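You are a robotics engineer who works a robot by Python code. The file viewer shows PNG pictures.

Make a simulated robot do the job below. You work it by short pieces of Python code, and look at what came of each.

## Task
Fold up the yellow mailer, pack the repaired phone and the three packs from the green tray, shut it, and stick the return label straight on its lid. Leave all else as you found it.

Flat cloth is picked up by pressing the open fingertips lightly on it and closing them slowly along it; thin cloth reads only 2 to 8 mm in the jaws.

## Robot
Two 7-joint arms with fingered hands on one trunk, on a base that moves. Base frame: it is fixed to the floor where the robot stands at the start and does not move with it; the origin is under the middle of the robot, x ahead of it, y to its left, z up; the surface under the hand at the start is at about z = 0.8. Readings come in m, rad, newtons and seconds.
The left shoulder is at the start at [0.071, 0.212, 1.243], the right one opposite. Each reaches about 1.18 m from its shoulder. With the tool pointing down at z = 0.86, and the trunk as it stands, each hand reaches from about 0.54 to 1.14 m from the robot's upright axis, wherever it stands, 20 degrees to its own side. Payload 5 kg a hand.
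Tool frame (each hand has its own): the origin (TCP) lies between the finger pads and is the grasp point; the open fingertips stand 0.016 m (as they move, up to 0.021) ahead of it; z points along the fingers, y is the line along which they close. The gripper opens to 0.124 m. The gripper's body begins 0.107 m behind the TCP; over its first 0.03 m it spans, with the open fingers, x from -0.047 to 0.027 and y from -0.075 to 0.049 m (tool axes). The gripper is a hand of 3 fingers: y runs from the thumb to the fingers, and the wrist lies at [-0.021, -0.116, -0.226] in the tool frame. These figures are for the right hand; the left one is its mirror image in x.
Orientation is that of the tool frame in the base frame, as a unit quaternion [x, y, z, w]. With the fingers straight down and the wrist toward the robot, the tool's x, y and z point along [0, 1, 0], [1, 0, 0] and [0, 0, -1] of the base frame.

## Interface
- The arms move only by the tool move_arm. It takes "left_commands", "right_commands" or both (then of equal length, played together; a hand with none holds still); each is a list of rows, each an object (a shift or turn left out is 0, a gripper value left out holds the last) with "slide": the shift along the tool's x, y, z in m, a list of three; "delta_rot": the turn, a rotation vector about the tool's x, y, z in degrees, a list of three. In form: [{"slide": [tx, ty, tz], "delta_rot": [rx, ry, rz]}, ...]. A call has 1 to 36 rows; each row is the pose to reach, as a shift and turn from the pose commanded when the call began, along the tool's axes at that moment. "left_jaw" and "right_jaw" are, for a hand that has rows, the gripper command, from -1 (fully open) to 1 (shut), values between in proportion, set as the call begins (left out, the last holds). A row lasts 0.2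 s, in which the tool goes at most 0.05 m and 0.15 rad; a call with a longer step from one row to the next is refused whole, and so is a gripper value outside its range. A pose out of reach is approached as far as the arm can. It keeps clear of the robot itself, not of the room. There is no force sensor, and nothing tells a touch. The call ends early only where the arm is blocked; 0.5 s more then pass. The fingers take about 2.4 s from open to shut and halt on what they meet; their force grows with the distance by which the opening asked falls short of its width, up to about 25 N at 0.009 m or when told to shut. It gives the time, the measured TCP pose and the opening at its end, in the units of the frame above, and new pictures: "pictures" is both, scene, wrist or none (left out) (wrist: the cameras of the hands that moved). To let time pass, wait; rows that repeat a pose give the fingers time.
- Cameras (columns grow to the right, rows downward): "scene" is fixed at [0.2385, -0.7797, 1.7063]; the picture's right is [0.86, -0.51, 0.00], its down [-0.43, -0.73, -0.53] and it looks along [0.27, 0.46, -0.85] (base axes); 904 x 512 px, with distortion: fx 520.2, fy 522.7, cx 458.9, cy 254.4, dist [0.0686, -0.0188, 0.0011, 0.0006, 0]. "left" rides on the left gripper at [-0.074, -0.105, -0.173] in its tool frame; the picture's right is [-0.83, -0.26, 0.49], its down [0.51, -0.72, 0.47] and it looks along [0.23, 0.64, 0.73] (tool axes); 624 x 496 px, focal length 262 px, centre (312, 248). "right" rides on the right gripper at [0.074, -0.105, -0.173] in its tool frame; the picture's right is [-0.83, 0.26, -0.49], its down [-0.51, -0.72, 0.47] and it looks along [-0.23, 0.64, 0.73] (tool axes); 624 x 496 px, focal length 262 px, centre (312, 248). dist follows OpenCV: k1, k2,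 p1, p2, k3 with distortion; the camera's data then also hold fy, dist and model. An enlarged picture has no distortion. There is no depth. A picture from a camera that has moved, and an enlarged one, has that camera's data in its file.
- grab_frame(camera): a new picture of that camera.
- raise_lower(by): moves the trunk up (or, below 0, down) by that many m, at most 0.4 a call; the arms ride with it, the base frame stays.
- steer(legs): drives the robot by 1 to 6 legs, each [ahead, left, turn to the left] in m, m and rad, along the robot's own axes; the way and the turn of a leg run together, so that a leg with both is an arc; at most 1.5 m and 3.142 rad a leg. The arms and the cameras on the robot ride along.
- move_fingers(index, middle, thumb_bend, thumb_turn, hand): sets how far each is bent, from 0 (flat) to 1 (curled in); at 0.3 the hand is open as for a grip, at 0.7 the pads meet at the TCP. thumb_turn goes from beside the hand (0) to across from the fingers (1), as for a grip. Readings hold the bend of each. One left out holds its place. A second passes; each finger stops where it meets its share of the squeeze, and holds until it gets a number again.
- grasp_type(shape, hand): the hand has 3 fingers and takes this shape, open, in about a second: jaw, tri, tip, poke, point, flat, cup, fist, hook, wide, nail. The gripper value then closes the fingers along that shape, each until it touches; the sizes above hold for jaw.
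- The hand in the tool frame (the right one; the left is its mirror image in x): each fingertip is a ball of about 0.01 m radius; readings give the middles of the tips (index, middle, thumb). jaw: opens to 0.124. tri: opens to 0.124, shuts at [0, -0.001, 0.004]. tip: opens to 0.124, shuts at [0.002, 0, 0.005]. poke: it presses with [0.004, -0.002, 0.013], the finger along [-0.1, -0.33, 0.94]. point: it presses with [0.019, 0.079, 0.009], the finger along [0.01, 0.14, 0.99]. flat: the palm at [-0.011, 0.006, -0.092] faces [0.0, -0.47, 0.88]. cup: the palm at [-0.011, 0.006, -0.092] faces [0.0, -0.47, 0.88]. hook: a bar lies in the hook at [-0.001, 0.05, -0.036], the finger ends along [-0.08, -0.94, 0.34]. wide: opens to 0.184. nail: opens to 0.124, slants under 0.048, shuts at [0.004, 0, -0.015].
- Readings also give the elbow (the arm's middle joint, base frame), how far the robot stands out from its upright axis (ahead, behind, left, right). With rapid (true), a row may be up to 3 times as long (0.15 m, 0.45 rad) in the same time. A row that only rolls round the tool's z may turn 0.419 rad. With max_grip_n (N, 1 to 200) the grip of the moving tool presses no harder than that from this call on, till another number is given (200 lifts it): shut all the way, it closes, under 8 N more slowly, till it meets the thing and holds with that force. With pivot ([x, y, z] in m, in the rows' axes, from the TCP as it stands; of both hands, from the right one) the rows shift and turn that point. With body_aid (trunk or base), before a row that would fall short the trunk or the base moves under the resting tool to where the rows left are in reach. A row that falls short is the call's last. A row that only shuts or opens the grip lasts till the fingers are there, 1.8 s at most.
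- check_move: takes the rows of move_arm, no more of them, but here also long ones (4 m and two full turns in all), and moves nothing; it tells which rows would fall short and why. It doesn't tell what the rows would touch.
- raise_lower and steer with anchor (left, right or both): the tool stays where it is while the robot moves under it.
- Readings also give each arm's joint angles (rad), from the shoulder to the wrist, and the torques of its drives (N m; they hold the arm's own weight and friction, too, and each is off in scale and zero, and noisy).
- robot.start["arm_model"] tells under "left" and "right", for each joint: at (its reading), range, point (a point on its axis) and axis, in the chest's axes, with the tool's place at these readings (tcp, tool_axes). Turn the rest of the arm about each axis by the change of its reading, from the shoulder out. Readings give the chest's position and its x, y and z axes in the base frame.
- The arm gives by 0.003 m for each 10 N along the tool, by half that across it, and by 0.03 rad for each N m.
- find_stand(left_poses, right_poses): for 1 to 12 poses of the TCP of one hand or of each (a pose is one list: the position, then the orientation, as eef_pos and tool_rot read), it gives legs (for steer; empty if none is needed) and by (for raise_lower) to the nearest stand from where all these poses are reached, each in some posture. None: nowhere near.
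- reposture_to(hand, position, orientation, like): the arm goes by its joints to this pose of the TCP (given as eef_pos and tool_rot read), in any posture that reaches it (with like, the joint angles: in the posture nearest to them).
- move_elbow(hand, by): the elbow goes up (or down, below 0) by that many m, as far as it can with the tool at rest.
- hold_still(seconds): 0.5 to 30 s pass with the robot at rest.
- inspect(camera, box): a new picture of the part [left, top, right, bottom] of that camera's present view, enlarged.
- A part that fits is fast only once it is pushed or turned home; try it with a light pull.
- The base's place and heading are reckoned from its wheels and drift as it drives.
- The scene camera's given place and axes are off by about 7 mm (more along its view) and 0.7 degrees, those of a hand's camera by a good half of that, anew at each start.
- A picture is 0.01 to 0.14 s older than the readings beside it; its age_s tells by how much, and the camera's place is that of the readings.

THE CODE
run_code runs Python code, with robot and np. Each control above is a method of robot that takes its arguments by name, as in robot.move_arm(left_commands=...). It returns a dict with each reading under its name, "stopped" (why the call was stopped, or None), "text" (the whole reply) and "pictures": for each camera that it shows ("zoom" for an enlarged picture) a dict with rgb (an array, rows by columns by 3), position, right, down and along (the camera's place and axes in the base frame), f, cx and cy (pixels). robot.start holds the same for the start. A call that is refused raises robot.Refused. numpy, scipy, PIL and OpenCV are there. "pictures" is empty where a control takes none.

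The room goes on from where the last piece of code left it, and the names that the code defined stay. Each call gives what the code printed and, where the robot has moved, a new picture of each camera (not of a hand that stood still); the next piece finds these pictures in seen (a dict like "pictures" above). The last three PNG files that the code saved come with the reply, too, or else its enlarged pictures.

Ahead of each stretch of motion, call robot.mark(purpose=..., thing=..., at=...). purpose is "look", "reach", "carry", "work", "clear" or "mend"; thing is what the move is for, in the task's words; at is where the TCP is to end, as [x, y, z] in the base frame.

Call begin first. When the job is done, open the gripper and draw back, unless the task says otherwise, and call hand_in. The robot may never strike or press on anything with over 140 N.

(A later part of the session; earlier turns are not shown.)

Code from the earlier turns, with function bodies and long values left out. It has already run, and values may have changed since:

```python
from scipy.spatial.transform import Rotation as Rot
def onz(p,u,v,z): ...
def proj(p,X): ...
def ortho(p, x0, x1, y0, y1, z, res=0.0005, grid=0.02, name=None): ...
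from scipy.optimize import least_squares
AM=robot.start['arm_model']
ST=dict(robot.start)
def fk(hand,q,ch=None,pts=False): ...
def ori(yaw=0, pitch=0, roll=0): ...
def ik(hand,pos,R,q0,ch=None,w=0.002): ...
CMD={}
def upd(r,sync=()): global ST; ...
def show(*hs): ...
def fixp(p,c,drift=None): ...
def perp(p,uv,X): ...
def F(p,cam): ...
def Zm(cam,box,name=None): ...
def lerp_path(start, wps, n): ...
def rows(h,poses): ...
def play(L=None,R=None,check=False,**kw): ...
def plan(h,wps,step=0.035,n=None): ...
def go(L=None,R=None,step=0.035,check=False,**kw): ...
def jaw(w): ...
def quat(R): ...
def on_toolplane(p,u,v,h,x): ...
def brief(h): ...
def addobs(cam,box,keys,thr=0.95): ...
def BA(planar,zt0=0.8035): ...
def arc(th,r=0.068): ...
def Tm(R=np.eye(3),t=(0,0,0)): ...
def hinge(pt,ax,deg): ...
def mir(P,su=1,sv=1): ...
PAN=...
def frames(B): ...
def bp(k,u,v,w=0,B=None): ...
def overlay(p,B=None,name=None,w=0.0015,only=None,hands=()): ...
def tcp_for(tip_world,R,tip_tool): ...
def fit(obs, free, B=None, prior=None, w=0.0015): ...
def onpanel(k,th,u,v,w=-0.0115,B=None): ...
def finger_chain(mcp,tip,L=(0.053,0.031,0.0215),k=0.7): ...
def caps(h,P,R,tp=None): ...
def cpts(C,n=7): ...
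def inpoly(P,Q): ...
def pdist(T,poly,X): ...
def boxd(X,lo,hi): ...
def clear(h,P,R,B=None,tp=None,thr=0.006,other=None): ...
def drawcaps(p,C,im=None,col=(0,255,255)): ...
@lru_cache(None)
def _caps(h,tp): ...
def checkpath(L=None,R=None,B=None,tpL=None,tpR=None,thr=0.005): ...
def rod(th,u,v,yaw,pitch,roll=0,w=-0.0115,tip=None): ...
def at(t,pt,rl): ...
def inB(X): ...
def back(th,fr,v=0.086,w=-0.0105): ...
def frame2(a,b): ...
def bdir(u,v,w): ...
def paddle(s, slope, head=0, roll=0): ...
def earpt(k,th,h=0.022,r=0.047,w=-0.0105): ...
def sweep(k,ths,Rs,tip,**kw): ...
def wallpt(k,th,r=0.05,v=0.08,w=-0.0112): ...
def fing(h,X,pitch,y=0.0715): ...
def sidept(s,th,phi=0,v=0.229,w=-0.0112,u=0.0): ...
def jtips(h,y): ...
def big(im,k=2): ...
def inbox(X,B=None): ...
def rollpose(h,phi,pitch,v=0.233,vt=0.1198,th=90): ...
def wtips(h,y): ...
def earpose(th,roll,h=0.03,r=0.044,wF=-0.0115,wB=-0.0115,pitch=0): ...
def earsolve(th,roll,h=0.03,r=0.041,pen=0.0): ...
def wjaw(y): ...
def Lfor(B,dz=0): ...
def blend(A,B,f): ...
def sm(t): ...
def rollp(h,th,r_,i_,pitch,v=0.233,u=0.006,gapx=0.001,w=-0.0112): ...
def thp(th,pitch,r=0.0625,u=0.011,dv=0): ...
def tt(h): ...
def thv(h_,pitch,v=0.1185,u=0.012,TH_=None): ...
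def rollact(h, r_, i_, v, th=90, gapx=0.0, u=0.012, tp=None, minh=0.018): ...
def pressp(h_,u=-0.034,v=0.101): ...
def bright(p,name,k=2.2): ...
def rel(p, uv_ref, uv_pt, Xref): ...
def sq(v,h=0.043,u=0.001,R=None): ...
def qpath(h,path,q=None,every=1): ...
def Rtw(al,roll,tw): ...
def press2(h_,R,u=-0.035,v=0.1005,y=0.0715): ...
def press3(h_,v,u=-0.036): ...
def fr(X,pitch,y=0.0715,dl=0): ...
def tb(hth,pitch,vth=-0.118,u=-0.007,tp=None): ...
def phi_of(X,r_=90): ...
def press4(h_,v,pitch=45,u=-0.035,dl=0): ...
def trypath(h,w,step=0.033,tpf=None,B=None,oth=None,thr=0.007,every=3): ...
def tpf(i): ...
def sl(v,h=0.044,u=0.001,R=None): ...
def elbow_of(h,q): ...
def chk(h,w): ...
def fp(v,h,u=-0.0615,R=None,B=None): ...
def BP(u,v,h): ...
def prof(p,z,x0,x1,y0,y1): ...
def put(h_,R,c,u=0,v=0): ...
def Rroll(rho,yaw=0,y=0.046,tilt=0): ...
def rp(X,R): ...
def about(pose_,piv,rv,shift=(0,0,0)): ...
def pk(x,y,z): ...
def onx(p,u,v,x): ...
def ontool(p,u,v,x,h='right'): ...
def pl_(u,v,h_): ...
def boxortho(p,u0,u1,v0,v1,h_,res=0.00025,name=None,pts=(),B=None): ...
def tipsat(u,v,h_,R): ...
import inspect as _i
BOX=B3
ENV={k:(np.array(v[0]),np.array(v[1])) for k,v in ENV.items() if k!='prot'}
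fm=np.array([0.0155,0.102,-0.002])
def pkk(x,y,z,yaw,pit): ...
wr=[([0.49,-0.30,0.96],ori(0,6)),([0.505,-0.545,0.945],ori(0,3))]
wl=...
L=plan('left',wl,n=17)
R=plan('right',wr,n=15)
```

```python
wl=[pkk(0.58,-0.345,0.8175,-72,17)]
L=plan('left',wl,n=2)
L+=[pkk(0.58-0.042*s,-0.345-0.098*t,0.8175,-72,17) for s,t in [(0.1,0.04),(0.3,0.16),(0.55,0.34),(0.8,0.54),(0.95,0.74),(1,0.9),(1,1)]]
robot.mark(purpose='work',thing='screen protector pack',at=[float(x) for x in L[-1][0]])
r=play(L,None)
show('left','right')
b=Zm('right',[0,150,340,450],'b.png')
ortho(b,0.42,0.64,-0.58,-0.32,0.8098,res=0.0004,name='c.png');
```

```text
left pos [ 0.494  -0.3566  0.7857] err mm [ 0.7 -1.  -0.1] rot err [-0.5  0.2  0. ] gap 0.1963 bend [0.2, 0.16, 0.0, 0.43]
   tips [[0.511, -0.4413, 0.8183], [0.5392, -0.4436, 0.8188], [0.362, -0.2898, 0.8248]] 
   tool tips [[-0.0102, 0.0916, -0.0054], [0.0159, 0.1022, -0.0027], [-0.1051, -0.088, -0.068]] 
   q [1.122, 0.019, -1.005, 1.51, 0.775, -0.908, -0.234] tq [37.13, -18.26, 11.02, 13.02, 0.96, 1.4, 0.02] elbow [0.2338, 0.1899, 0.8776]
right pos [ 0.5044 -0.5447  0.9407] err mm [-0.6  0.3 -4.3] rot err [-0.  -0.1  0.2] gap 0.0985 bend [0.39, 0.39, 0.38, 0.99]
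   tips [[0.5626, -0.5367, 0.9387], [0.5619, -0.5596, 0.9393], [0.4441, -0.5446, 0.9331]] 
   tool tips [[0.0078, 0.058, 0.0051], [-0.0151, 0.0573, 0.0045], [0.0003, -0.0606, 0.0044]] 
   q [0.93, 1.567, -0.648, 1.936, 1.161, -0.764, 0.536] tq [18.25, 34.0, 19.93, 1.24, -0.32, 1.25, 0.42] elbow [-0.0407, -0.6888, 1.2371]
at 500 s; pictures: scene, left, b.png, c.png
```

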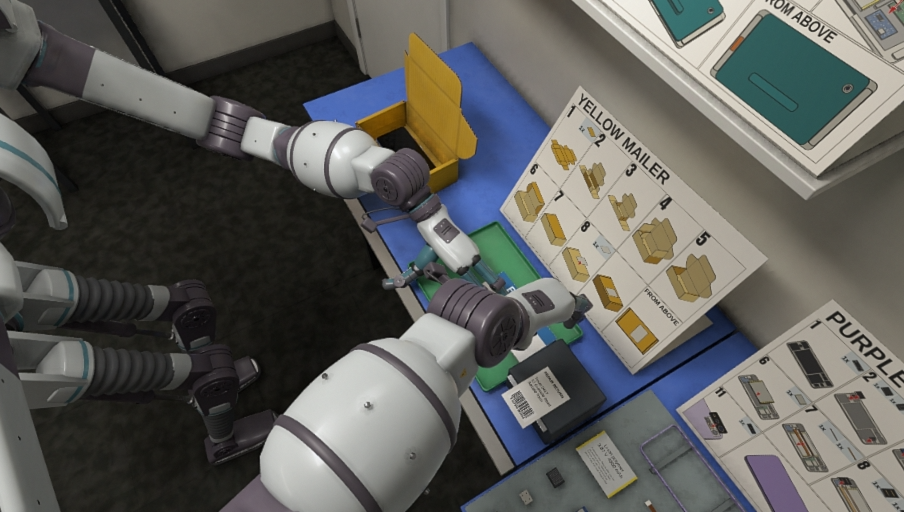

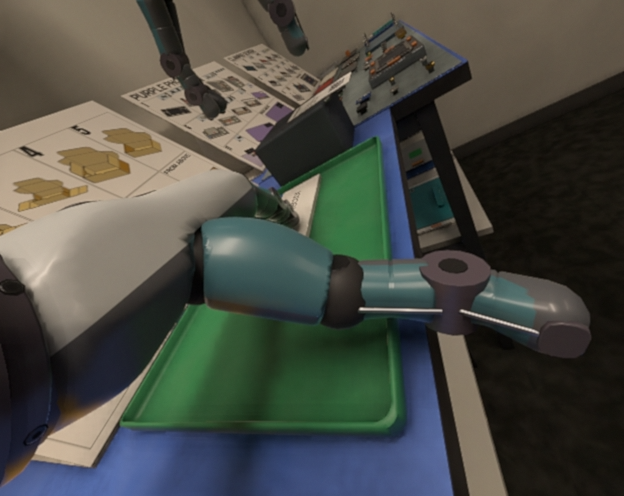

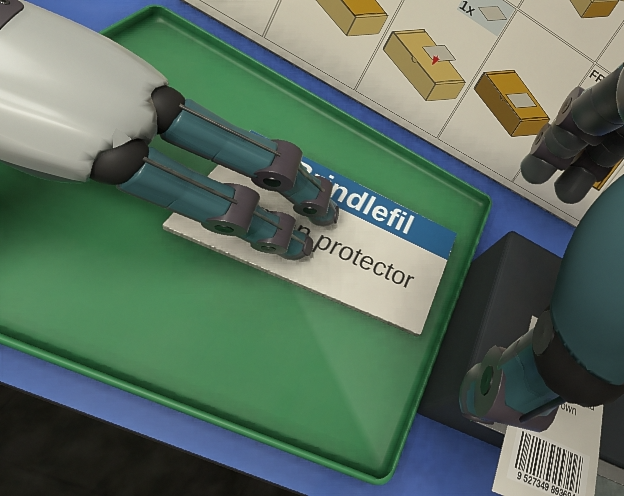

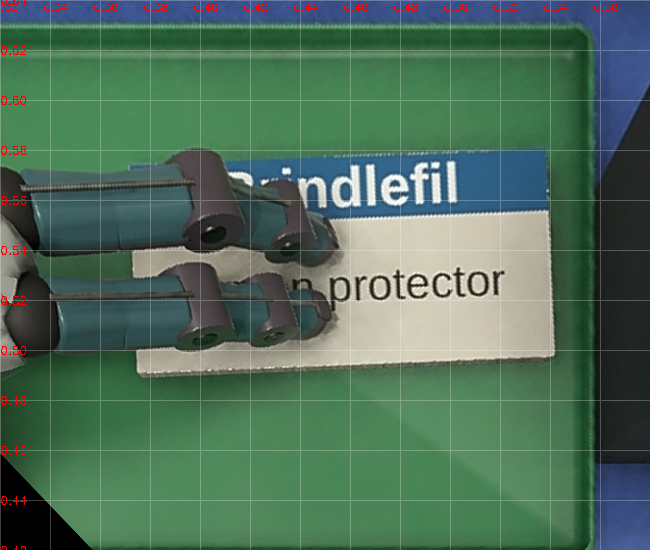

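```python
L=[pkk(0.538,-0.450,0.8175,-73,17),pkk(0.5375,-0.456,0.8175,-74,17)]
st=CMD['left'];CMD['left']=L[-1]
wl=[pkk(0.5375,-0.452,0.830,-74,17),pkk(0.536,-0.40,0.836,-84,17),pkk(0.535,-0.368,0.830,-90,16.5),pkk(0.535,-0.365,0.818,-90,16.5)]
L+=plan('left',wl,n=9);CMD['left']=st
Rp=ori(0,0)
wr=[([0.53,-0.49,0.905],Rp),([0.5365,-0.467,0.87],Rp),([0.5365,-0.467,0.832],Rp)]
R=[CMD['right']]*4+plan('right',wr,n=7)
checkpath(L,R,thr=0.008)
play(L,R,check=True);
qpath('left',L,every=4);qpath('right',R,every=4)
```

```text
0 {'L': {'idx3~table': 6.9, 'mid3~table': 7.4}}
1 {'L': {'idx3~table': 6.9, 'mid3~table': 7.4}}
10 {'L': {'idx3~table': 7.5, 'mid3~table': 7.9}}
every row is in reach
left fingertips at the last pose, as now bent (base frame): [[0.51, -0.354, 0.818], [0.536, -0.365, 0.818], [0.415, -0.165, 0.827]]
right fingertips at the last pose, as now bent (base frame): [[0.595, -0.459, 0.826], [0.595, -0.482, 0.826], [0.477, -0.467, 0.827]]
0 [ 1.14  0.01 -1.01  1.49  0.79 -0.91 -0.25] 0.0
4 [ 1.18  0.04 -1.    1.49  0.94 -0.94 -0.37] 0.0
8 [ 1.21  0.12 -0.96  1.46  1.22 -1.03 -0.67] 0.0
10 [ 1.21  0.13 -0.96  1.44  1.26 -1.04 -0.74] 0.0
0 [ 0.94  1.57 -0.64  1.93  1.17 -0.77  0.53] 0.0
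4 [ 0.95  1.52 -0.64  1.93  1.14 -0.82  0.54] 0.0
8 [ 0.98  1.31 -0.68  1.92  0.95 -0.95  0.62] 0.0
10 [ 0.94  1.29 -0.7   1.88  0.9  -0.9   0.63] 0.0
at 500 s; pictures: scene
```

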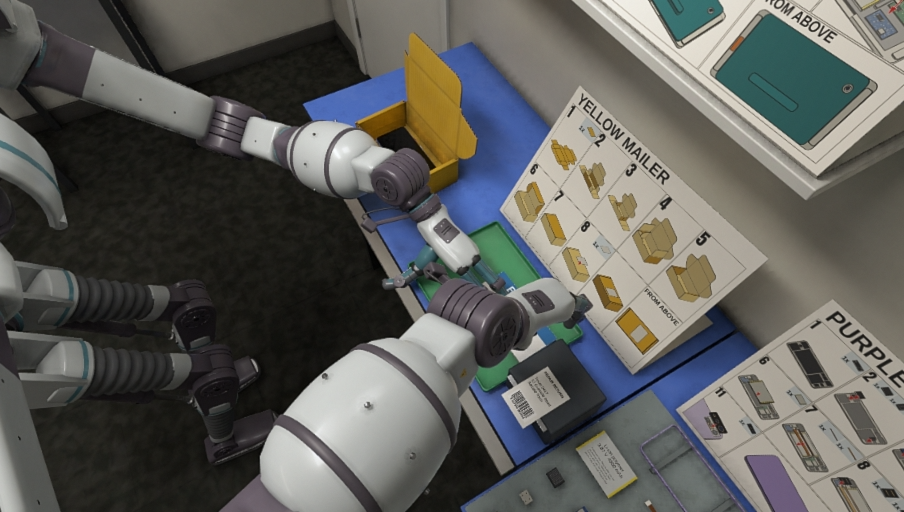

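```python
print(ST['chest position'],ST['trunk travel left (down, up)'])
def joints(hand,q):
    m=AM[hand];T=np.eye(4);pts=[]
    for i in range(7):
        p=np.array(m['point'][i]);a=np.array(m['axis'][i]);pts.append((T@np.r_[p,1])[:3])
        Rj=Rot.from_rotvec(a*(q[i]-m['at'][i])).as_matrix();M=np.eye(4);M[:3,:3]=Rj;M[:3,3]=p-Rj@p;T=T@M
    C=np.array(ST['chest axes']).T
    return np.array(pts)@C.T+np.array(ST['chest position'])
print(joints('left',ST['left_joint angles']).round(3),ST['left_elbow'])
print(joints('right',ST['right_joint angles']).round(3),ST['right_elbow'])
sc=F(robot.grab_frame(camera='scene')['pictures']['scene'],'scene')
J=joints('left',ST['left_joint angles']);print(proj(sc,J).round())
z=Zm('scene',[190,60,470,240],'a.png');print(proj(z,J).round(),z['f'],((J-z['position'])@z['along']).round(3))
```

```text
[-0.0939, 0.0013, 1.2537] [-0.438, 0.126]
[[-0.076  0.129  1.245]
 [-0.075  0.213  1.245]
 [ 0.012  0.215  1.131]
 [ 0.232  0.191  0.877]
 [ 0.319  0.074  0.885]
 [ 0.46  -0.179  0.965]
 [ 0.473 -0.221  0.933]] [0.2338, 0.1899, 0.8776]
[[-0.076 -0.127  1.245]
 [-0.077 -0.21   1.245]
 [-0.077 -0.354  1.244]
 [-0.042 -0.689  1.237]
 [ 0.101 -0.672  1.21 ]
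 [ 0.376 -0.565  1.159]
 [ 0.412 -0.565  1.117]] [-0.0407, -0.6888, 1.2371]
[[ -98.   35.]
 [-101.    1.]
 [  29.   52.]
 [ 231.  130.]
 [ 289.  147.]
 [ 401.  177.]
 [ 419.  201.]]
[[-709.  -46.]
 [-715. -138.]
 [-374.   -7.]
 [ 170.  200.]
 [ 331.  247.]
 [ 650.  332.]
 [ 704.  400.]] 1501.0 [0.712 0.75  0.871 1.134 1.097 0.951 0.963]
at 500 s; pictures: a.png
```

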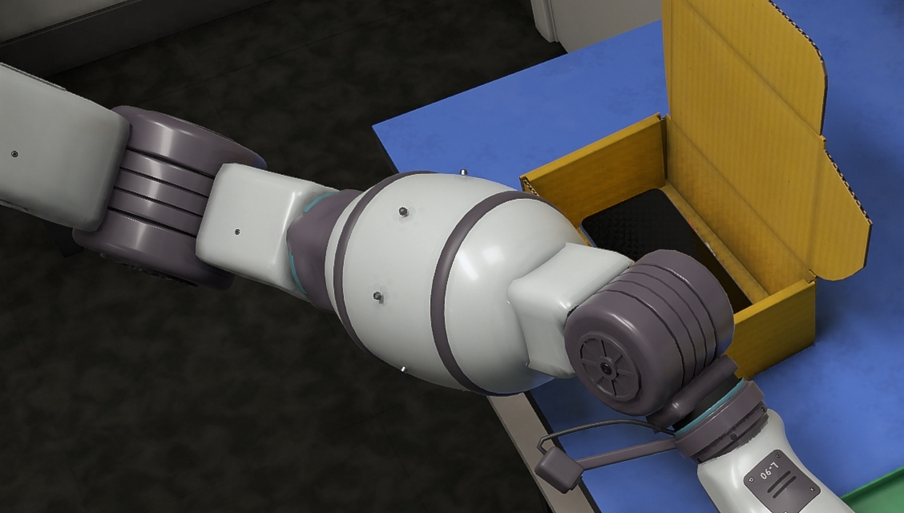

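```python
def armpts(hand,q):
    J=np.array(fk(hand,q,pts=True)[2]);a,b=J[4],J[5]
    X=[a+(b-a)*t for t in(0.33,0.42,0.52)]+[a+(b-a)*0.8,b,J[3],a];r=[0.078,0.082,0.078,0.05,0.058,0.07,0.055]
    return np.array(X),np.array(r),['bulge']*3+['neck','wrist','elbow','fore']
def armclear(hand,path,B=None,q=None,thr=0.02):
    q=np.array(ST[hand+'_joint angles'] if q is None else q);out={}
    for i,(P,R) in enumerate(path):
        q,e=ik(hand,P,R,q);X,r,nm=armpts(hand,q);T=frames((B[i] if isinstance(B,list) else B) or BOX)
        ds={k:pdist(T[k],PAN[k][3],X)-r for k in PAN};ds.update({k:boxd(X,lo,hi)-r for k,(lo,hi) in ENV.items()})
        for k,d in ds.items():
            j=int(np.argmin(d))
            if d[j]<thr and d[j]*1000<out.get(nm[j]+'~'+k,(99,))[0]: out[nm[j]+'~'+k]=(round(float(d[j])*1000),i)
    return out
for yw in(-90,-85,-80,-75):
    print(yw,armclear('left',plan('left',[pkk(0.535,-0.365,0.813,yw,16.5)],n=4),thr=0.04))
```

```text
-90 {'bulge~F': (-12, 3), 'bulge~eFL': (-2, 3), 'bulge~oL': (-4, 3), 'bulge~rL': (-4, 3), 'bulge~iL': (-4, 3), 'wrist~eFR': (40, 1), 'wrist~oR': (36, 1), 'wrist~rR': (36, 2), 'wrist~iR': (36, 2), 'wrist~lid': (25, 3), 'wrist~tuck': (31, 3), 'wrist~dR': (28, 3)}
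-85 {'bulge~F': (-4, 3), 'bulge~eFL': (4, 3), 'bulge~oL': (2, 3), 'bulge~rL': (3, 3), 'bulge~iL': (3, 3), 'wrist~eFR': (40, 2), 'wrist~oR': (36, 1), 'wrist~rR': (36, 2), 'wrist~iR': (36, 2)}
-80 {'bulge~F': (6, 3), 'bulge~oL': (12, 3), 'wrist~oR': (36, 2), 'wrist~rR': (36, 2), 'wrist~iR': (36, 2), 'bulge~table': (40, 3), 'bulge~eFL': (14, 3), 'bulge~rL': (14, 3), 'bulge~iL': (14, 3), 'wrist~eFR': (39, 2)}
-75 {'bulge~F': (19, 3), 'wrist~oR': (38, 2), 'bulge~table': (39, 3), 'bulge~eFL': (28, 3), 'bulge~oL': (26, 3), 'bulge~rL': (28, 3), 'bulge~iL': (28, 3), 'wrist~rR': (39, 2), 'wrist~iR': (39, 2)}
at 500 s; pictures: none, as the robot has not moved
```

```python
def with_elbow(hand,P,R,z,q0=None):
    q0=np.array(ST[hand+'_joint angles'] if q0 is None else q0);rg=np.array(AM[hand]['range'])
    def f(q):
        p,Rt,J=fk(hand,q,pts=True)
        return np.r_[p-P,0.3*Rot.from_matrix(Rt@R.T).as_rotvec(),0.3*(J[3][2]-z),0.001*(q-q0)]
    s=least_squares(f,np.clip(q0,rg[:,0]+1e-3,rg[:,1]-1e-3),bounds=(rg[:,0],rg[:,1]));return s.x,fk(hand,s.x,pts=True)[2][3]
print(np.round(AM['left']['range'],2).tolist())
for z in(0.95,1.0,1.05,1.1):
    q,e=with_elbow('left',*pkk(0.5375,-0.452,0.830,-74,17),z)
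    print(z,q.round(2),e.round(3),armclear('left',plan('left',[pkk(0.535,-0.365,0.813,-88,16.5)],n=5),q=q,thr=0.035))
```

```text
[[-1.15, 2.97], [-0.4, 2.57], [-2.57, 2.57], [0.03, 2.51], [-2.86, 2.86], [-2.01, 2.01], [-3.0, 3.0]]
0.95 [ 1.35  0.09 -1.27  1.49  0.92 -0.75 -0.06] [0.303 0.223 0.95 ] {'bulge~F': (5, 4), 'bulge~eFL': (10, 4), 'bulge~oL': (7, 4), 'bulge~rL': (7, 4), 'bulge~iL': (7, 4), 'wrist~lid': (34, 4)}
1.0 [ 1.49  0.12 -1.45  1.49  0.96 -0.63  0.08] [0.337 0.235 1.   ] {'bulge~F': (22, 4), 'bulge~oL': (22, 4), 'bulge~rL': (22, 4), 'bulge~iL': (22, 4), 'bulge~eFL': (25, 4), 'wrist~lid': (34, 4)}
1.05 [ 1.62  0.13 -1.62  1.49  0.98 -0.51  0.23] [0.362 0.237 1.05 ] {'wrist~lid': (34, 4)}
1.1 [ 1.75  0.11 -1.78  1.49  0.96 -0.4   0.4 ] [0.382 0.23  1.1  ] {'wrist~lid': (34, 4)}
at 500 s; pictures: none, as the robot has not moved
```

```python
L=[pkk(0.538,-0.450,0.8175,-73,17),pkk(0.5375,-0.456,0.8175,-74,17),pkk(0.5375,-0.456,0.8175,-74,17),pkk(0.5375,-0.452,0.827,-74,17),pkk(0.537,-0.44,0.836,-76,17)]
robot.mark(purpose='work',thing='screen protector pack',at=[float(x) for x in L[-1][0]])
r=play(L,None)
robot.mark(purpose='reach',thing='screen protector pack',at=[float(x) for x in pkk(0.535,-0.365,0.818,-88,16.5)[0]])
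r=upd(robot.move_elbow(hand='left',by=0.17))
show('left','right')
b=Zm('right',[0,150,340,450],'b.png')
ortho(b,0.42,0.64,-0.58,-0.32,0.8098,res=0.0004,name='c.png');
```

```text
left pos [ 0.4989 -0.3501  0.8029] err mm [ 0.4 -0.4 -1.4] rot err [0.1 0.  0. ] gap 0.197 bend [0.2, 0.16, 0.0, 0.43]
   tips [[0.5109, -0.4351, 0.836], [0.5379, -0.4403, 0.8352], [0.3717, -0.2747, 0.8424]] 
   tool tips [[-0.009, 0.0913, -0.0068], [0.0159, 0.1022, -0.0027], [-0.1051, -0.088, -0.068]] 
   q [1.623, 0.155, -1.6, 1.504, 1.066, -0.515, 0.119] tq [44.94, -11.37, 20.07, 6.91, 0.9, 1.74, -0.15] elbow [0.3657, 0.2491, 1.0511]
right pos [ 0.5045 -0.5447  0.9402] err mm [-0.5  0.3 -4.8] rot err [-0.  -0.1  0.2] gap 0.0985 bend [0.39, 0.39, 0.38, 0.99]
   tips [[0.5627, -0.5367, 0.9382], [0.562, -0.5596, 0.9388], [0.4442, -0.5446, 0.9326]] 
   tool tips [[0.0078, 0.058, 0.0051], [-0.0151, 0.0573, 0.0045], [0.0003, -0.0606, 0.0044]] 
   q [0.932, 1.569, -0.646, 1.936, 1.162, -0.764, 0.536] tq [18.99, 35.31, 20.47, 1.24, -0.33, 1.24, 0.4] elbow [-0.0419, -0.6895, 1.2398]
at 503 s; pictures: scene, left, b.png, c.png
```

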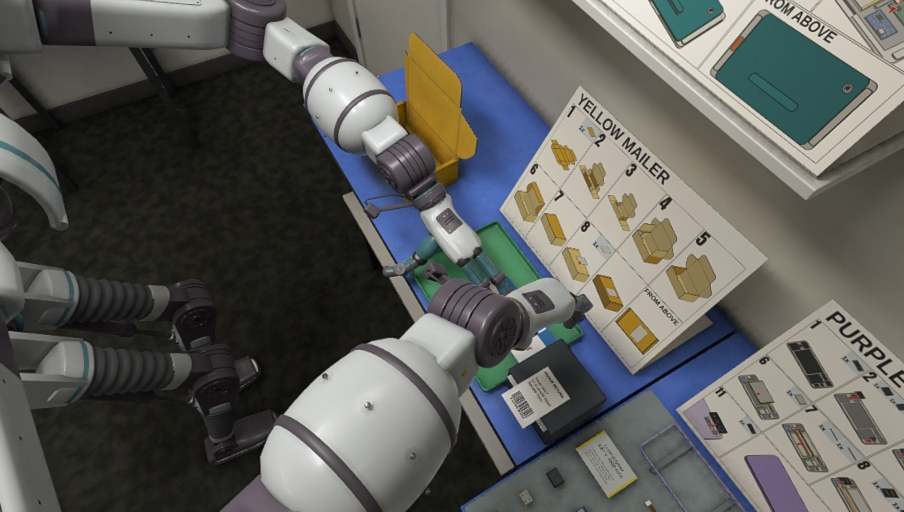

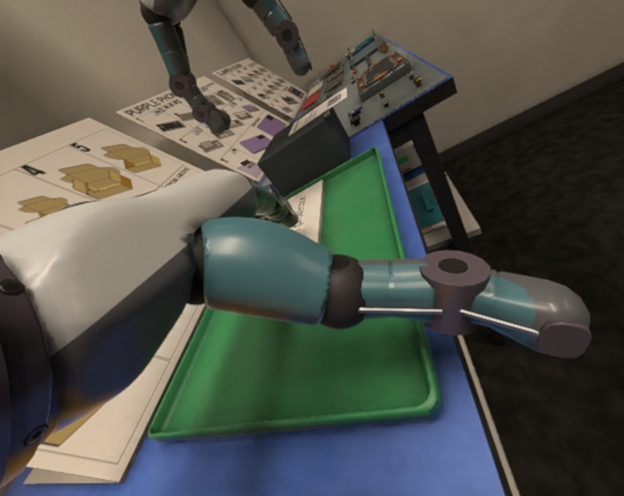

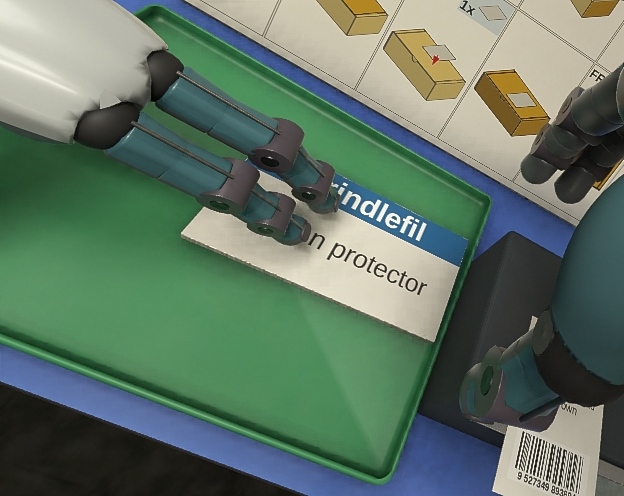

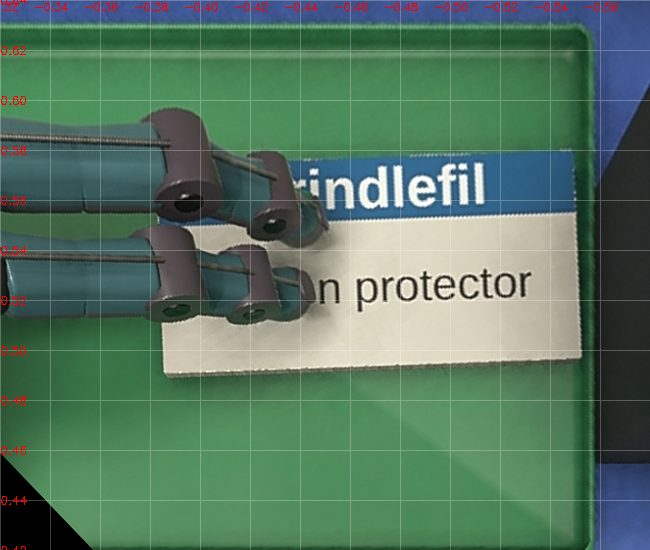

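```python
wl=[pkk(0.536,-0.385,0.836,-84,17),pkk(0.534,-0.367,0.830,-88,16.5),pkk(0.534,-0.365,0.819,-88,16.5)]
L=plan('left',wl,n=7)
wr=[([0.53,-0.49,0.905],Rp),([0.5375,-0.467,0.87],Rp),([0.5375,-0.467,0.829],Rp)]
R=[CMD['right']]+plan('right',wr,n=7)
checkpath(L,R,thr=0.006);print(armclear('left',L),armclear('right',R))
robot.mark(purpose='reach',thing='screen protector pack',at=[float(x) for x in R[-1][0]])
r=play(L,R)
show('left','right')
b=Zm('right',[100,130,440,450],'b.png')
ortho(b,0.44,0.62,-0.54,-0.33,0.8098,res=0.0003,name='c.png');
```

```text
{} {}
left pos [ 0.5163 -0.2705  0.7879] err mm [ 1.2 -2.1 -0.2] rot err [0.1 0.2 0.3] gap 0.197 bend [0.2, 0.16, 0.0, 0.43]
   tips [[0.5108, -0.3564, 0.8203], [0.5362, -0.367, 0.8193], [0.4073, -0.1711, 0.8286]] 
   tool tips [[-0.009, 0.0913, -0.0068], [0.0159, 0.1022, -0.0027], [-0.1051, -0.088, -0.068]] 
   q [1.632, 0.271, -1.595, 1.466, 1.669, -0.541, -0.595] tq [46.07, -8.33, 17.85, 6.85, 1.22, 1.6, -0.05] elbow [0.3563, 0.3046, 1.0578]
right pos [ 0.5377 -0.4674  0.8285] err mm [ 0.2 -0.4 -0.5] rot err [ 0.2 -0.2  0.2] gap 0.0985 bend [0.39, 0.39, 0.38, 0.99]
   tips [[0.5957, -0.4594, 0.8236], [0.5951, -0.4823, 0.8241], [0.4771, -0.4673, 0.8239]] 
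   tool tips [[0.0078, 0.058, 0.0051], [-0.0151, 0.0573, 0.0045], [0.0003, -0.0606, 0.0044]] 
   q [0.96, 1.288, -0.724, 1.88, 0.899, -0.892, 0.639] tq [25.24, 29.61, 19.94, 5.02, -0.61, 0.96, 0.39] elbow [0.0195, -0.6653, 1.1191]
at 505 s; pictures: scene, right, left, b.png, c.png
```

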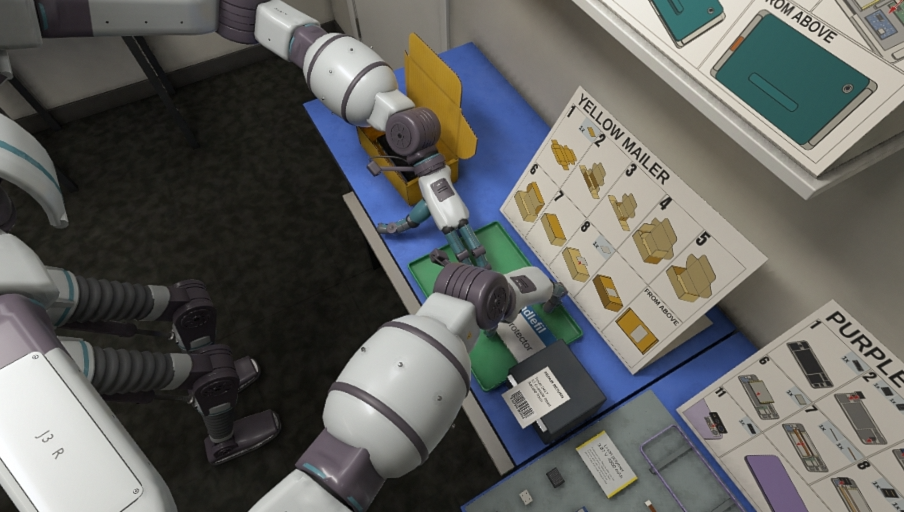

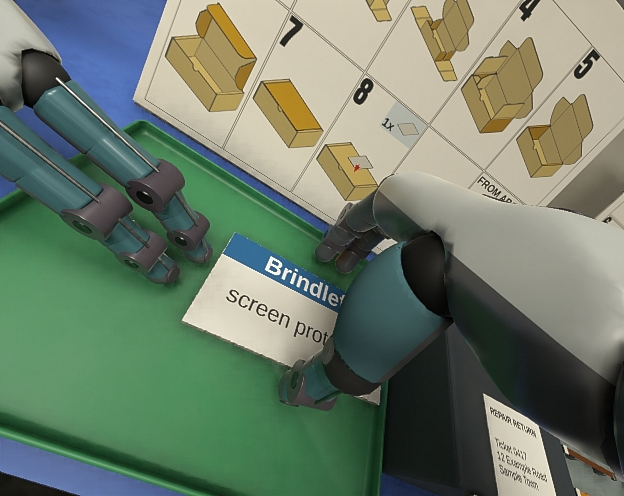

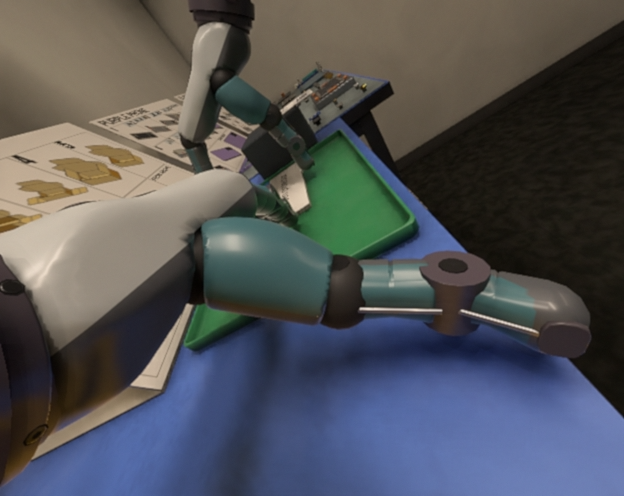

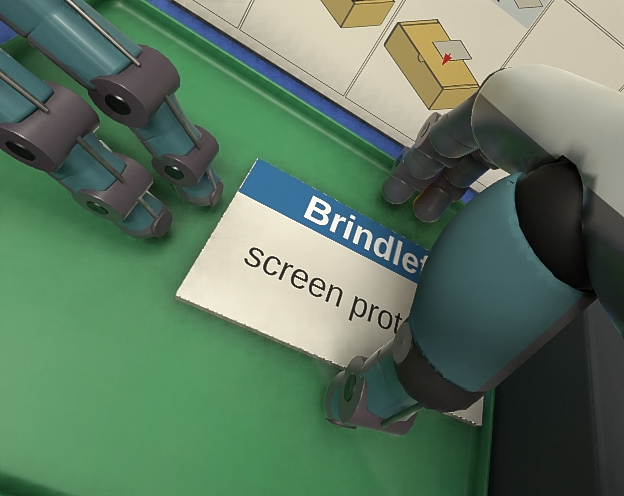

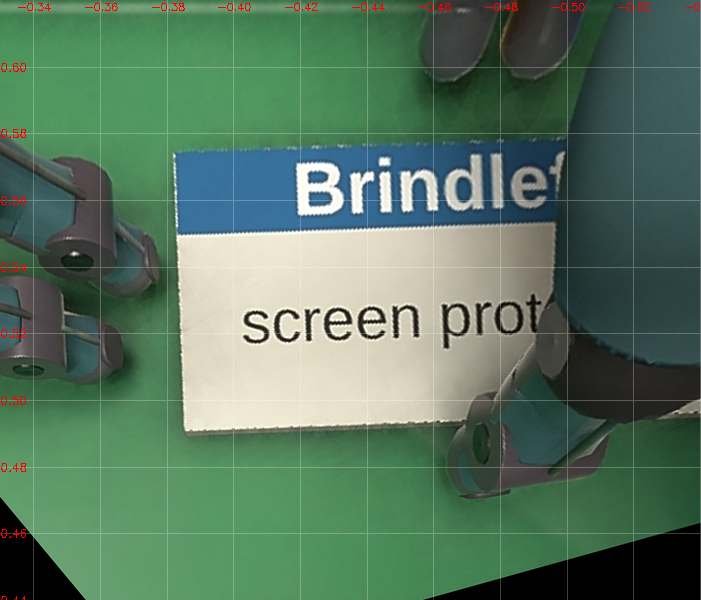

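```python
R=[([0.5375,-0.467,z],Rp) for z in(0.821,0.8165,0.8165)]
L=[pkk(0.534,y,z,-88,16.5) for y,z in[(-0.366,0.815),(-0.368,0.813),(-0.373,0.813),(-0.378,0.813),(-0.3785,0.813),(-0.3785,0.817),(-0.3785,0.821),(-0.379,0.825)]]
robot.mark(purpose='work',thing='screen protector pack',at=[float(x) for x in L[-1][0]])
r=play(L,R)
show('left','right')
b=Zm('right',[130,200,330,380],'b.png')
```

```text
left pos [ 0.5157 -0.2802  0.7928] err mm [ 0.6  2.2 -1.3] rot err [-0.2  0.   0.4] gap 0.197 bend [0.2, 0.17, 0.0, 0.43]
   tips [[0.5103, -0.366, 0.8255], [0.5354, -0.3745, 0.8229], [0.4063, -0.1809, 0.8327]] 
   tool tips [[-0.009, 0.0913, -0.0068], [0.0157, 0.0997, -0.0015], [-0.1051, -0.088, -0.068]] 
   q [1.635, 0.251, -1.59, 1.457, 1.648, -0.543, -0.567] tq [45.35, -11.96, 18.23, 10.07, 1.42, 2.29, -0.15] elbow [0.36, 0.2939, 1.0582]
right pos [ 0.5392 -0.4672  0.8194] err mm [ 1.7 -0.2  2.9] rot err [ 0.  -0.6  0.2] gap 0.0983 bend [0.39, 0.39, 0.38, 0.99]
   tips [[0.5972, -0.4592, 0.815], [0.5966, -0.4821, 0.8155], [0.4787, -0.4671, 0.8143]] 
   tool tips [[0.0078, 0.058, 0.0051], [-0.0151, 0.0573, 0.0045], [0.0003, -0.0606, 0.0044]] 
   q [0.946, 1.279, -0.728, 1.871, 0.874, -0.871, 0.646] tq [21.66, 28.54, 16.93, 4.74, -0.46, 0.78, 0.25] elbow [0.0192, -0.6635, 1.1161]
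at 507 s; pictures: scene, right, left, b.png
```

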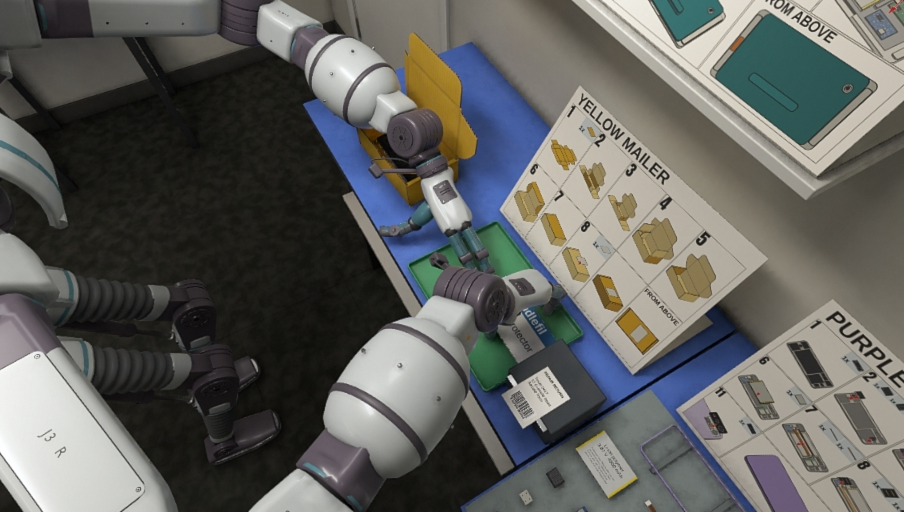

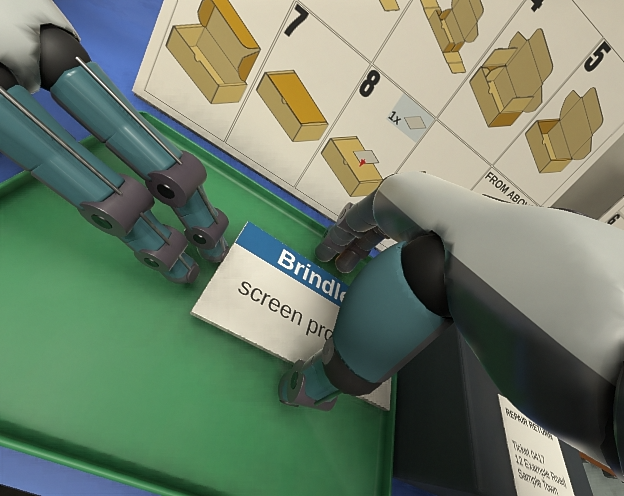

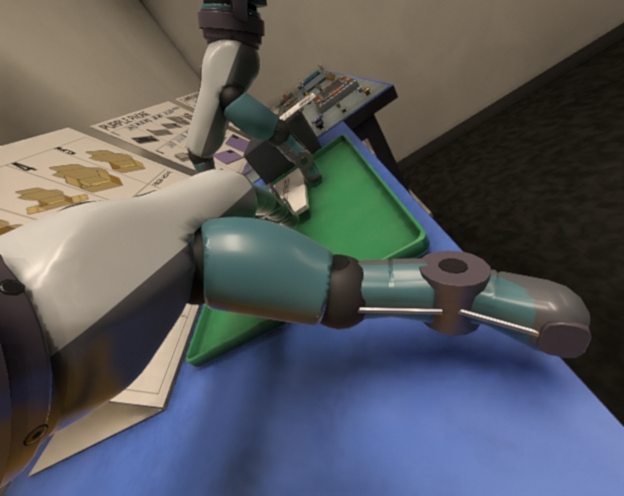

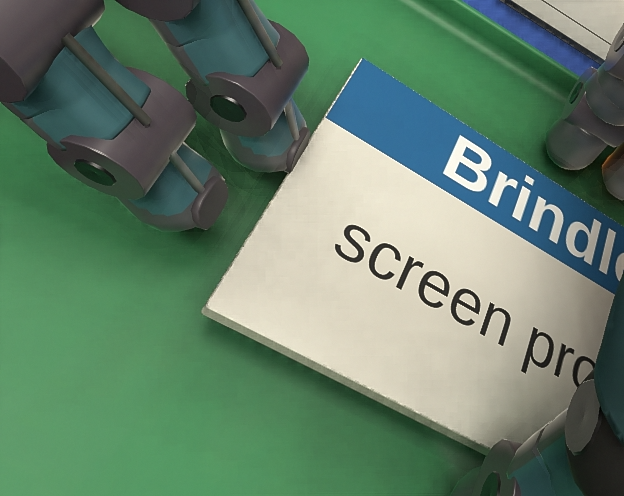

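```python
def ony(p,u,v,y):
    a=onz(p,u,v,0.8);c=np.array(p['position']);t=(y-c[1])/(a[1]-c[1]);return c+t*(a-c)
for px in[(203,309),(362,59)]:
    print([onz(b,*px,z).round(4).tolist() for z in(0.8098,0.815,0.82)])
l=Zm('left',[250,150,350,250],'a.png')
```

```text
[[0.4951, -0.387, 0.8098], [0.4934, -0.3872, 0.815], [0.4918, -0.3873, 0.82]]
[[0.5844, -0.3864, 0.8098], [0.5802, -0.3866, 0.815], [0.5761, -0.3868, 0.82]]
at 507 s; pictures: a.png
```

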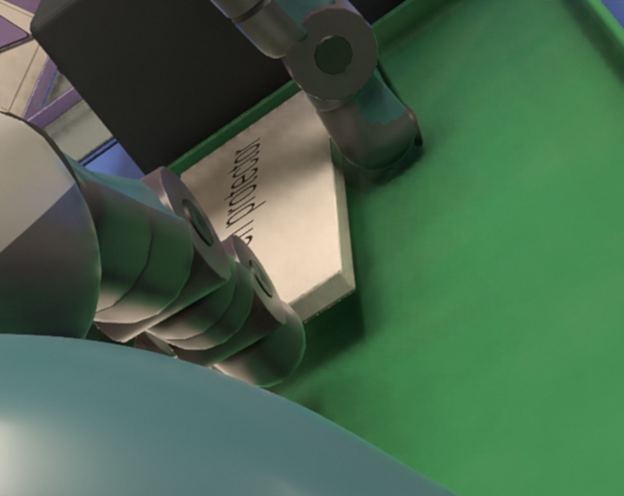

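```python
L=[pkk(0.534,y,z,-88,16.5) for y,z in[(-0.3795,0.828),(-0.380,0.831),(-0.3802,0.8325)]]
R=[([0.5365,-0.467,z],Rp) for z in(0.8165,0.8172,0.818)]
r=play(L,R)
robot.mark(purpose='reach',thing='screen protector pack',at=[0.5365,-0.467,0.818])
r=play(None,[CMD['right']]*3,right_jaw=1,max_grip_n=8)
show('left','right')
b=Zm('right',[130,200,330,380],'b.png')
l=Zm('left',[250,150,350,250],'a.png')
```

```text
left pos [ 0.5165 -0.2824  0.8004] err mm [ 1.4  1.2 -1.2] rot err [-0.3 -0.   0.2] gap 0.197 bend [0.2, 0.17, 0.0, 0.43]
   tips [[0.5108, -0.3681, 0.8333], [0.5355, -0.3769, 0.8302], [0.4075, -0.1826, 0.84]] 
   tool tips [[-0.009, 0.0913, -0.0068], [0.0154, 0.0997, -0.001], [-0.1051, -0.088, -0.068]] 
   q [1.642, 0.251, -1.585, 1.466, 1.648, -0.55, -0.562] tq [45.68, -12.59, 17.96, 7.82, 1.9, 2.48, -0.04] elbow [0.3626, 0.296, 1.0654]
right pos [ 0.5382 -0.4673  0.82  ] err mm [ 1.7 -0.3  2. ] rot err [ 0.  -0.5  0.2] gap 0.0847 bend [0.44, 0.45, 0.41, 0.99]
   tips [[0.5867, -0.4588, 0.8151], [0.5873, -0.4824, 0.8147], [0.4827, -0.4674, 0.8161]] 
   tool tips [[0.0084, 0.0485, 0.0053], [-0.0152, 0.049, 0.0057], [0.0001, -0.0555, 0.0034]] 
   q [0.944, 1.283, -0.728, 1.873, 0.876, -0.871, 0.646] tq [21.43, 28.86, 16.85, 4.84, -0.07, 0.37, 0.14] elbow [0.0191, -0.6638, 1.1133]
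at 509 s; pictures: scene, right, left, b.png, a.png
```

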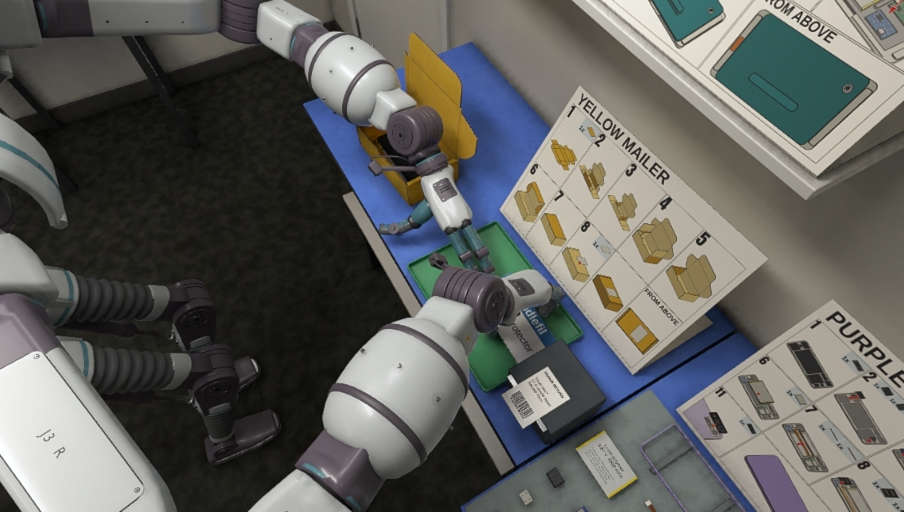

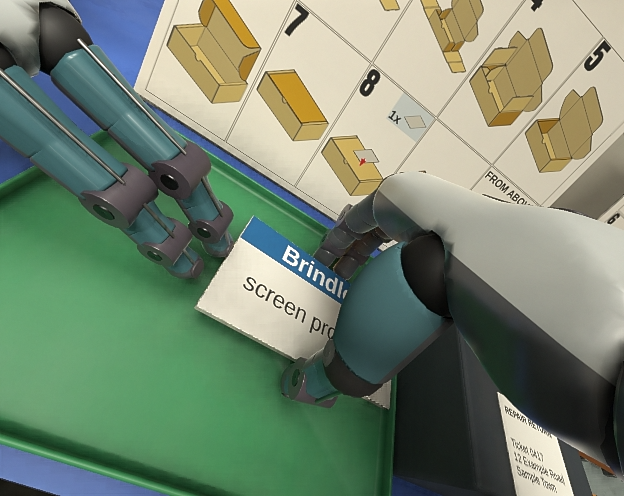

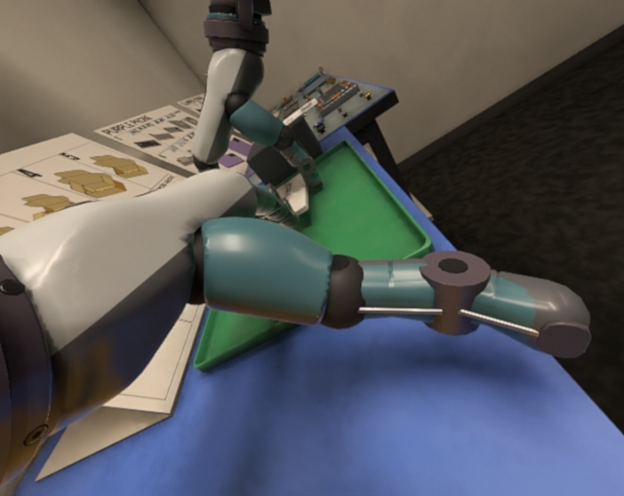

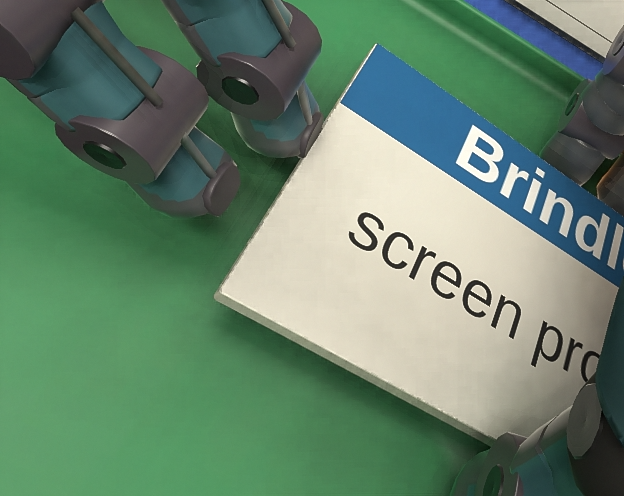

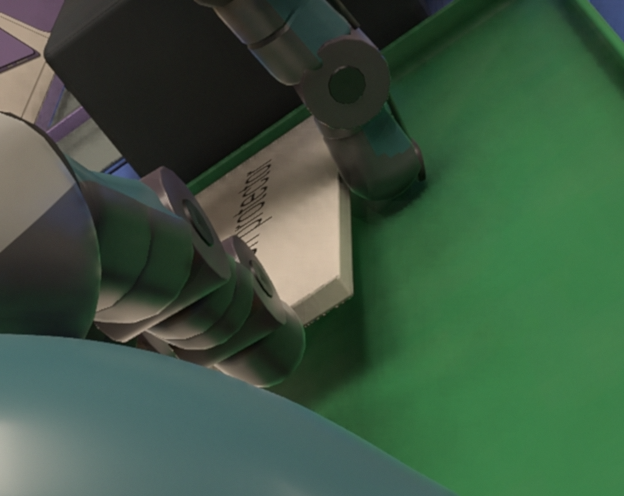

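```python
r=upd(robot.hold_still(seconds=0.6))
show('right')
l=Zm('left',[270,150,340,220],'a.png')
b=Zm('right',[270,200,400,410],'b.png')
```

```text
right pos [ 0.5386 -0.4676  0.8196] err mm [ 2.1 -0.6  1.6] rot err [ 0.  -0.6  0.2] gap 0.0817 bend [0.46, 0.46, 0.42, 0.99]
   tips [[0.5856, -0.4589, 0.8152], [0.5865, -0.4823, 0.8151], [0.482, -0.4679, 0.816]] 
   tool tips [[0.0086, 0.047, 0.0049], [-0.0148, 0.0478, 0.005], [-0.0001, -0.0566, 0.003]] 
   q [0.942, 1.283, -0.726, 1.873, 0.878, -0.869, 0.646] tq [21.51, 30.23, 16.32, 4.13, -0.18, 0.14, 0.24] elbow [0.0191, -0.6638, 1.1133]
at 510 s; pictures: scene, a.png, b.png
```

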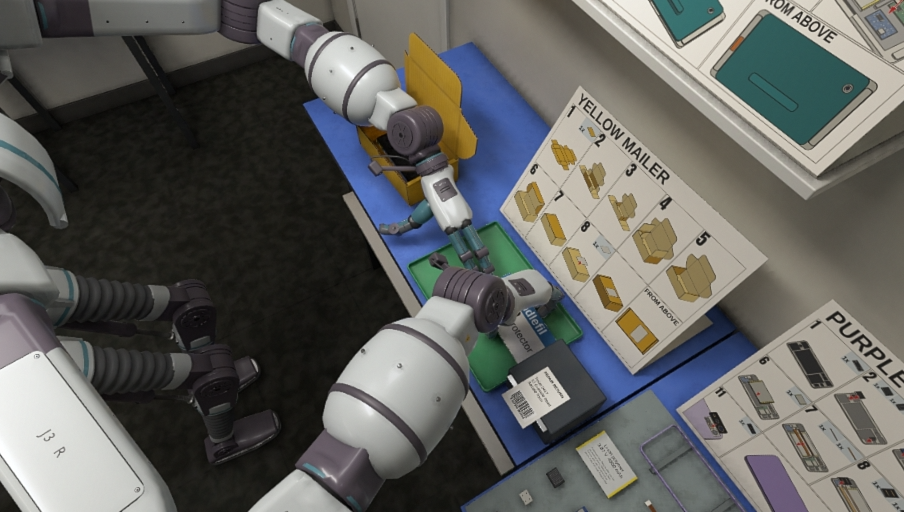

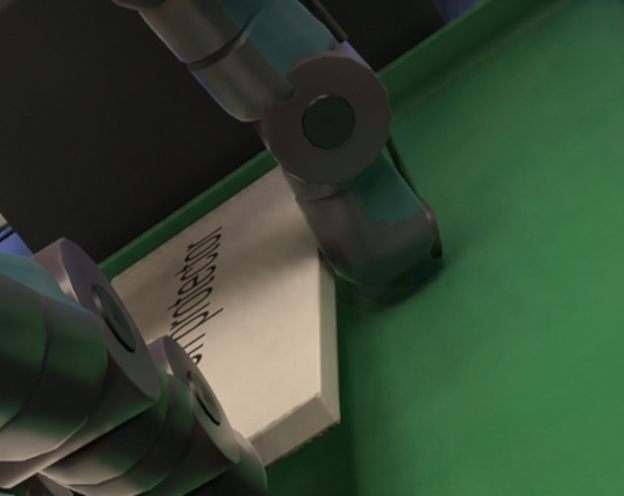

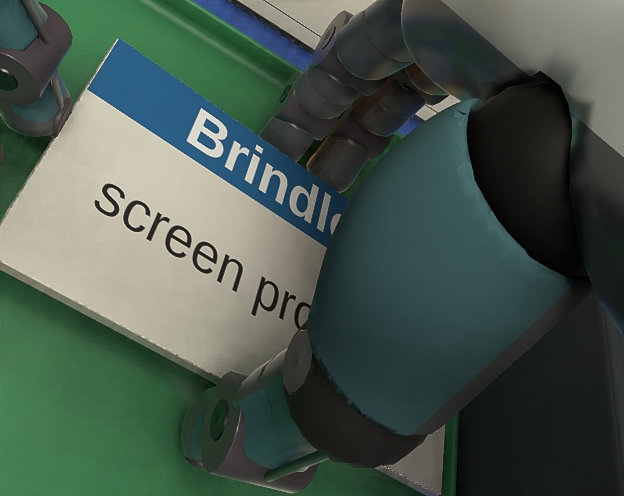

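```python
L=[pkk(0.534,y,z,-88,16.5+p) for y,z,p in[(-0.374,0.8325,0),(-0.364,0.836,0),(-0.35,0.85,0.5),(-0.335,0.872,1),(-0.32,0.892,1.5)]]
R=[([0.5365,y,z],Rp) for y,z in[(-0.467,0.818),(-0.466,0.821),(-0.464,0.83),(-0.462,0.845),(-0.46,0.862)]]
print(armclear('left',L))
robot.mark(purpose='carry',thing='screen protector pack',at=[float(x) for x in BP(-0.008,0,0.086)])
r=play(L,R)
show('left','right')
b=Zm('right',[170,190,420,430],'b.png')
l=Zm('left',[200,100,380,260],'a.png')
```

```text
{}
left pos [ 0.5169 -0.2248  0.8572] err mm [ 1.8 -0.6 -1.4] rot err [ 0.1 -0.   0.1] gap 0.197 bend [0.2, 0.16, 0.0, 0.43]
   tips [[0.511, -0.3098, 0.8918], [0.5363, -0.319, 0.8897], [0.408, -0.124, 0.8947]] 
   tool tips [[-0.009, 0.0913, -0.0068], [0.016, 0.1002, -0.0017], [-0.1051, -0.088, -0.068]] 
   q [1.693, 0.387, -1.546, 1.609, 1.693, -0.588, -0.555] tq [45.53, -6.04, 16.87, 5.75, 1.35, 1.7, -0.19] elbow [0.355, 0.3574, 1.0898]
right pos [ 0.5363 -0.4619  0.8609] err mm [-0.2 -1.9 -1.1] rot err [ 0.1 -0.1  0.2] gap 0.0797 bend [0.46, 0.46, 0.43, 0.99]
   tips [[0.5818, -0.4547, 0.8553], [0.5821, -0.4772, 0.8559], [0.4824, -0.4627, 0.8564]] 
   tool tips [[0.0071, 0.0455, 0.0057], [-0.0154, 0.0457, 0.005], [-0.0007, -0.0539, 0.0044]] 
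   q [0.984, 1.307, -0.698, 1.92, 0.929, -0.944, 0.641] tq [25.15, 29.2, 20.48, 4.86, -0.74, 0.84, 0.31] elbow [0.0212, -0.6654, 1.129]
at 511 s; pictures: scene, right, left, b.png, a.png
```

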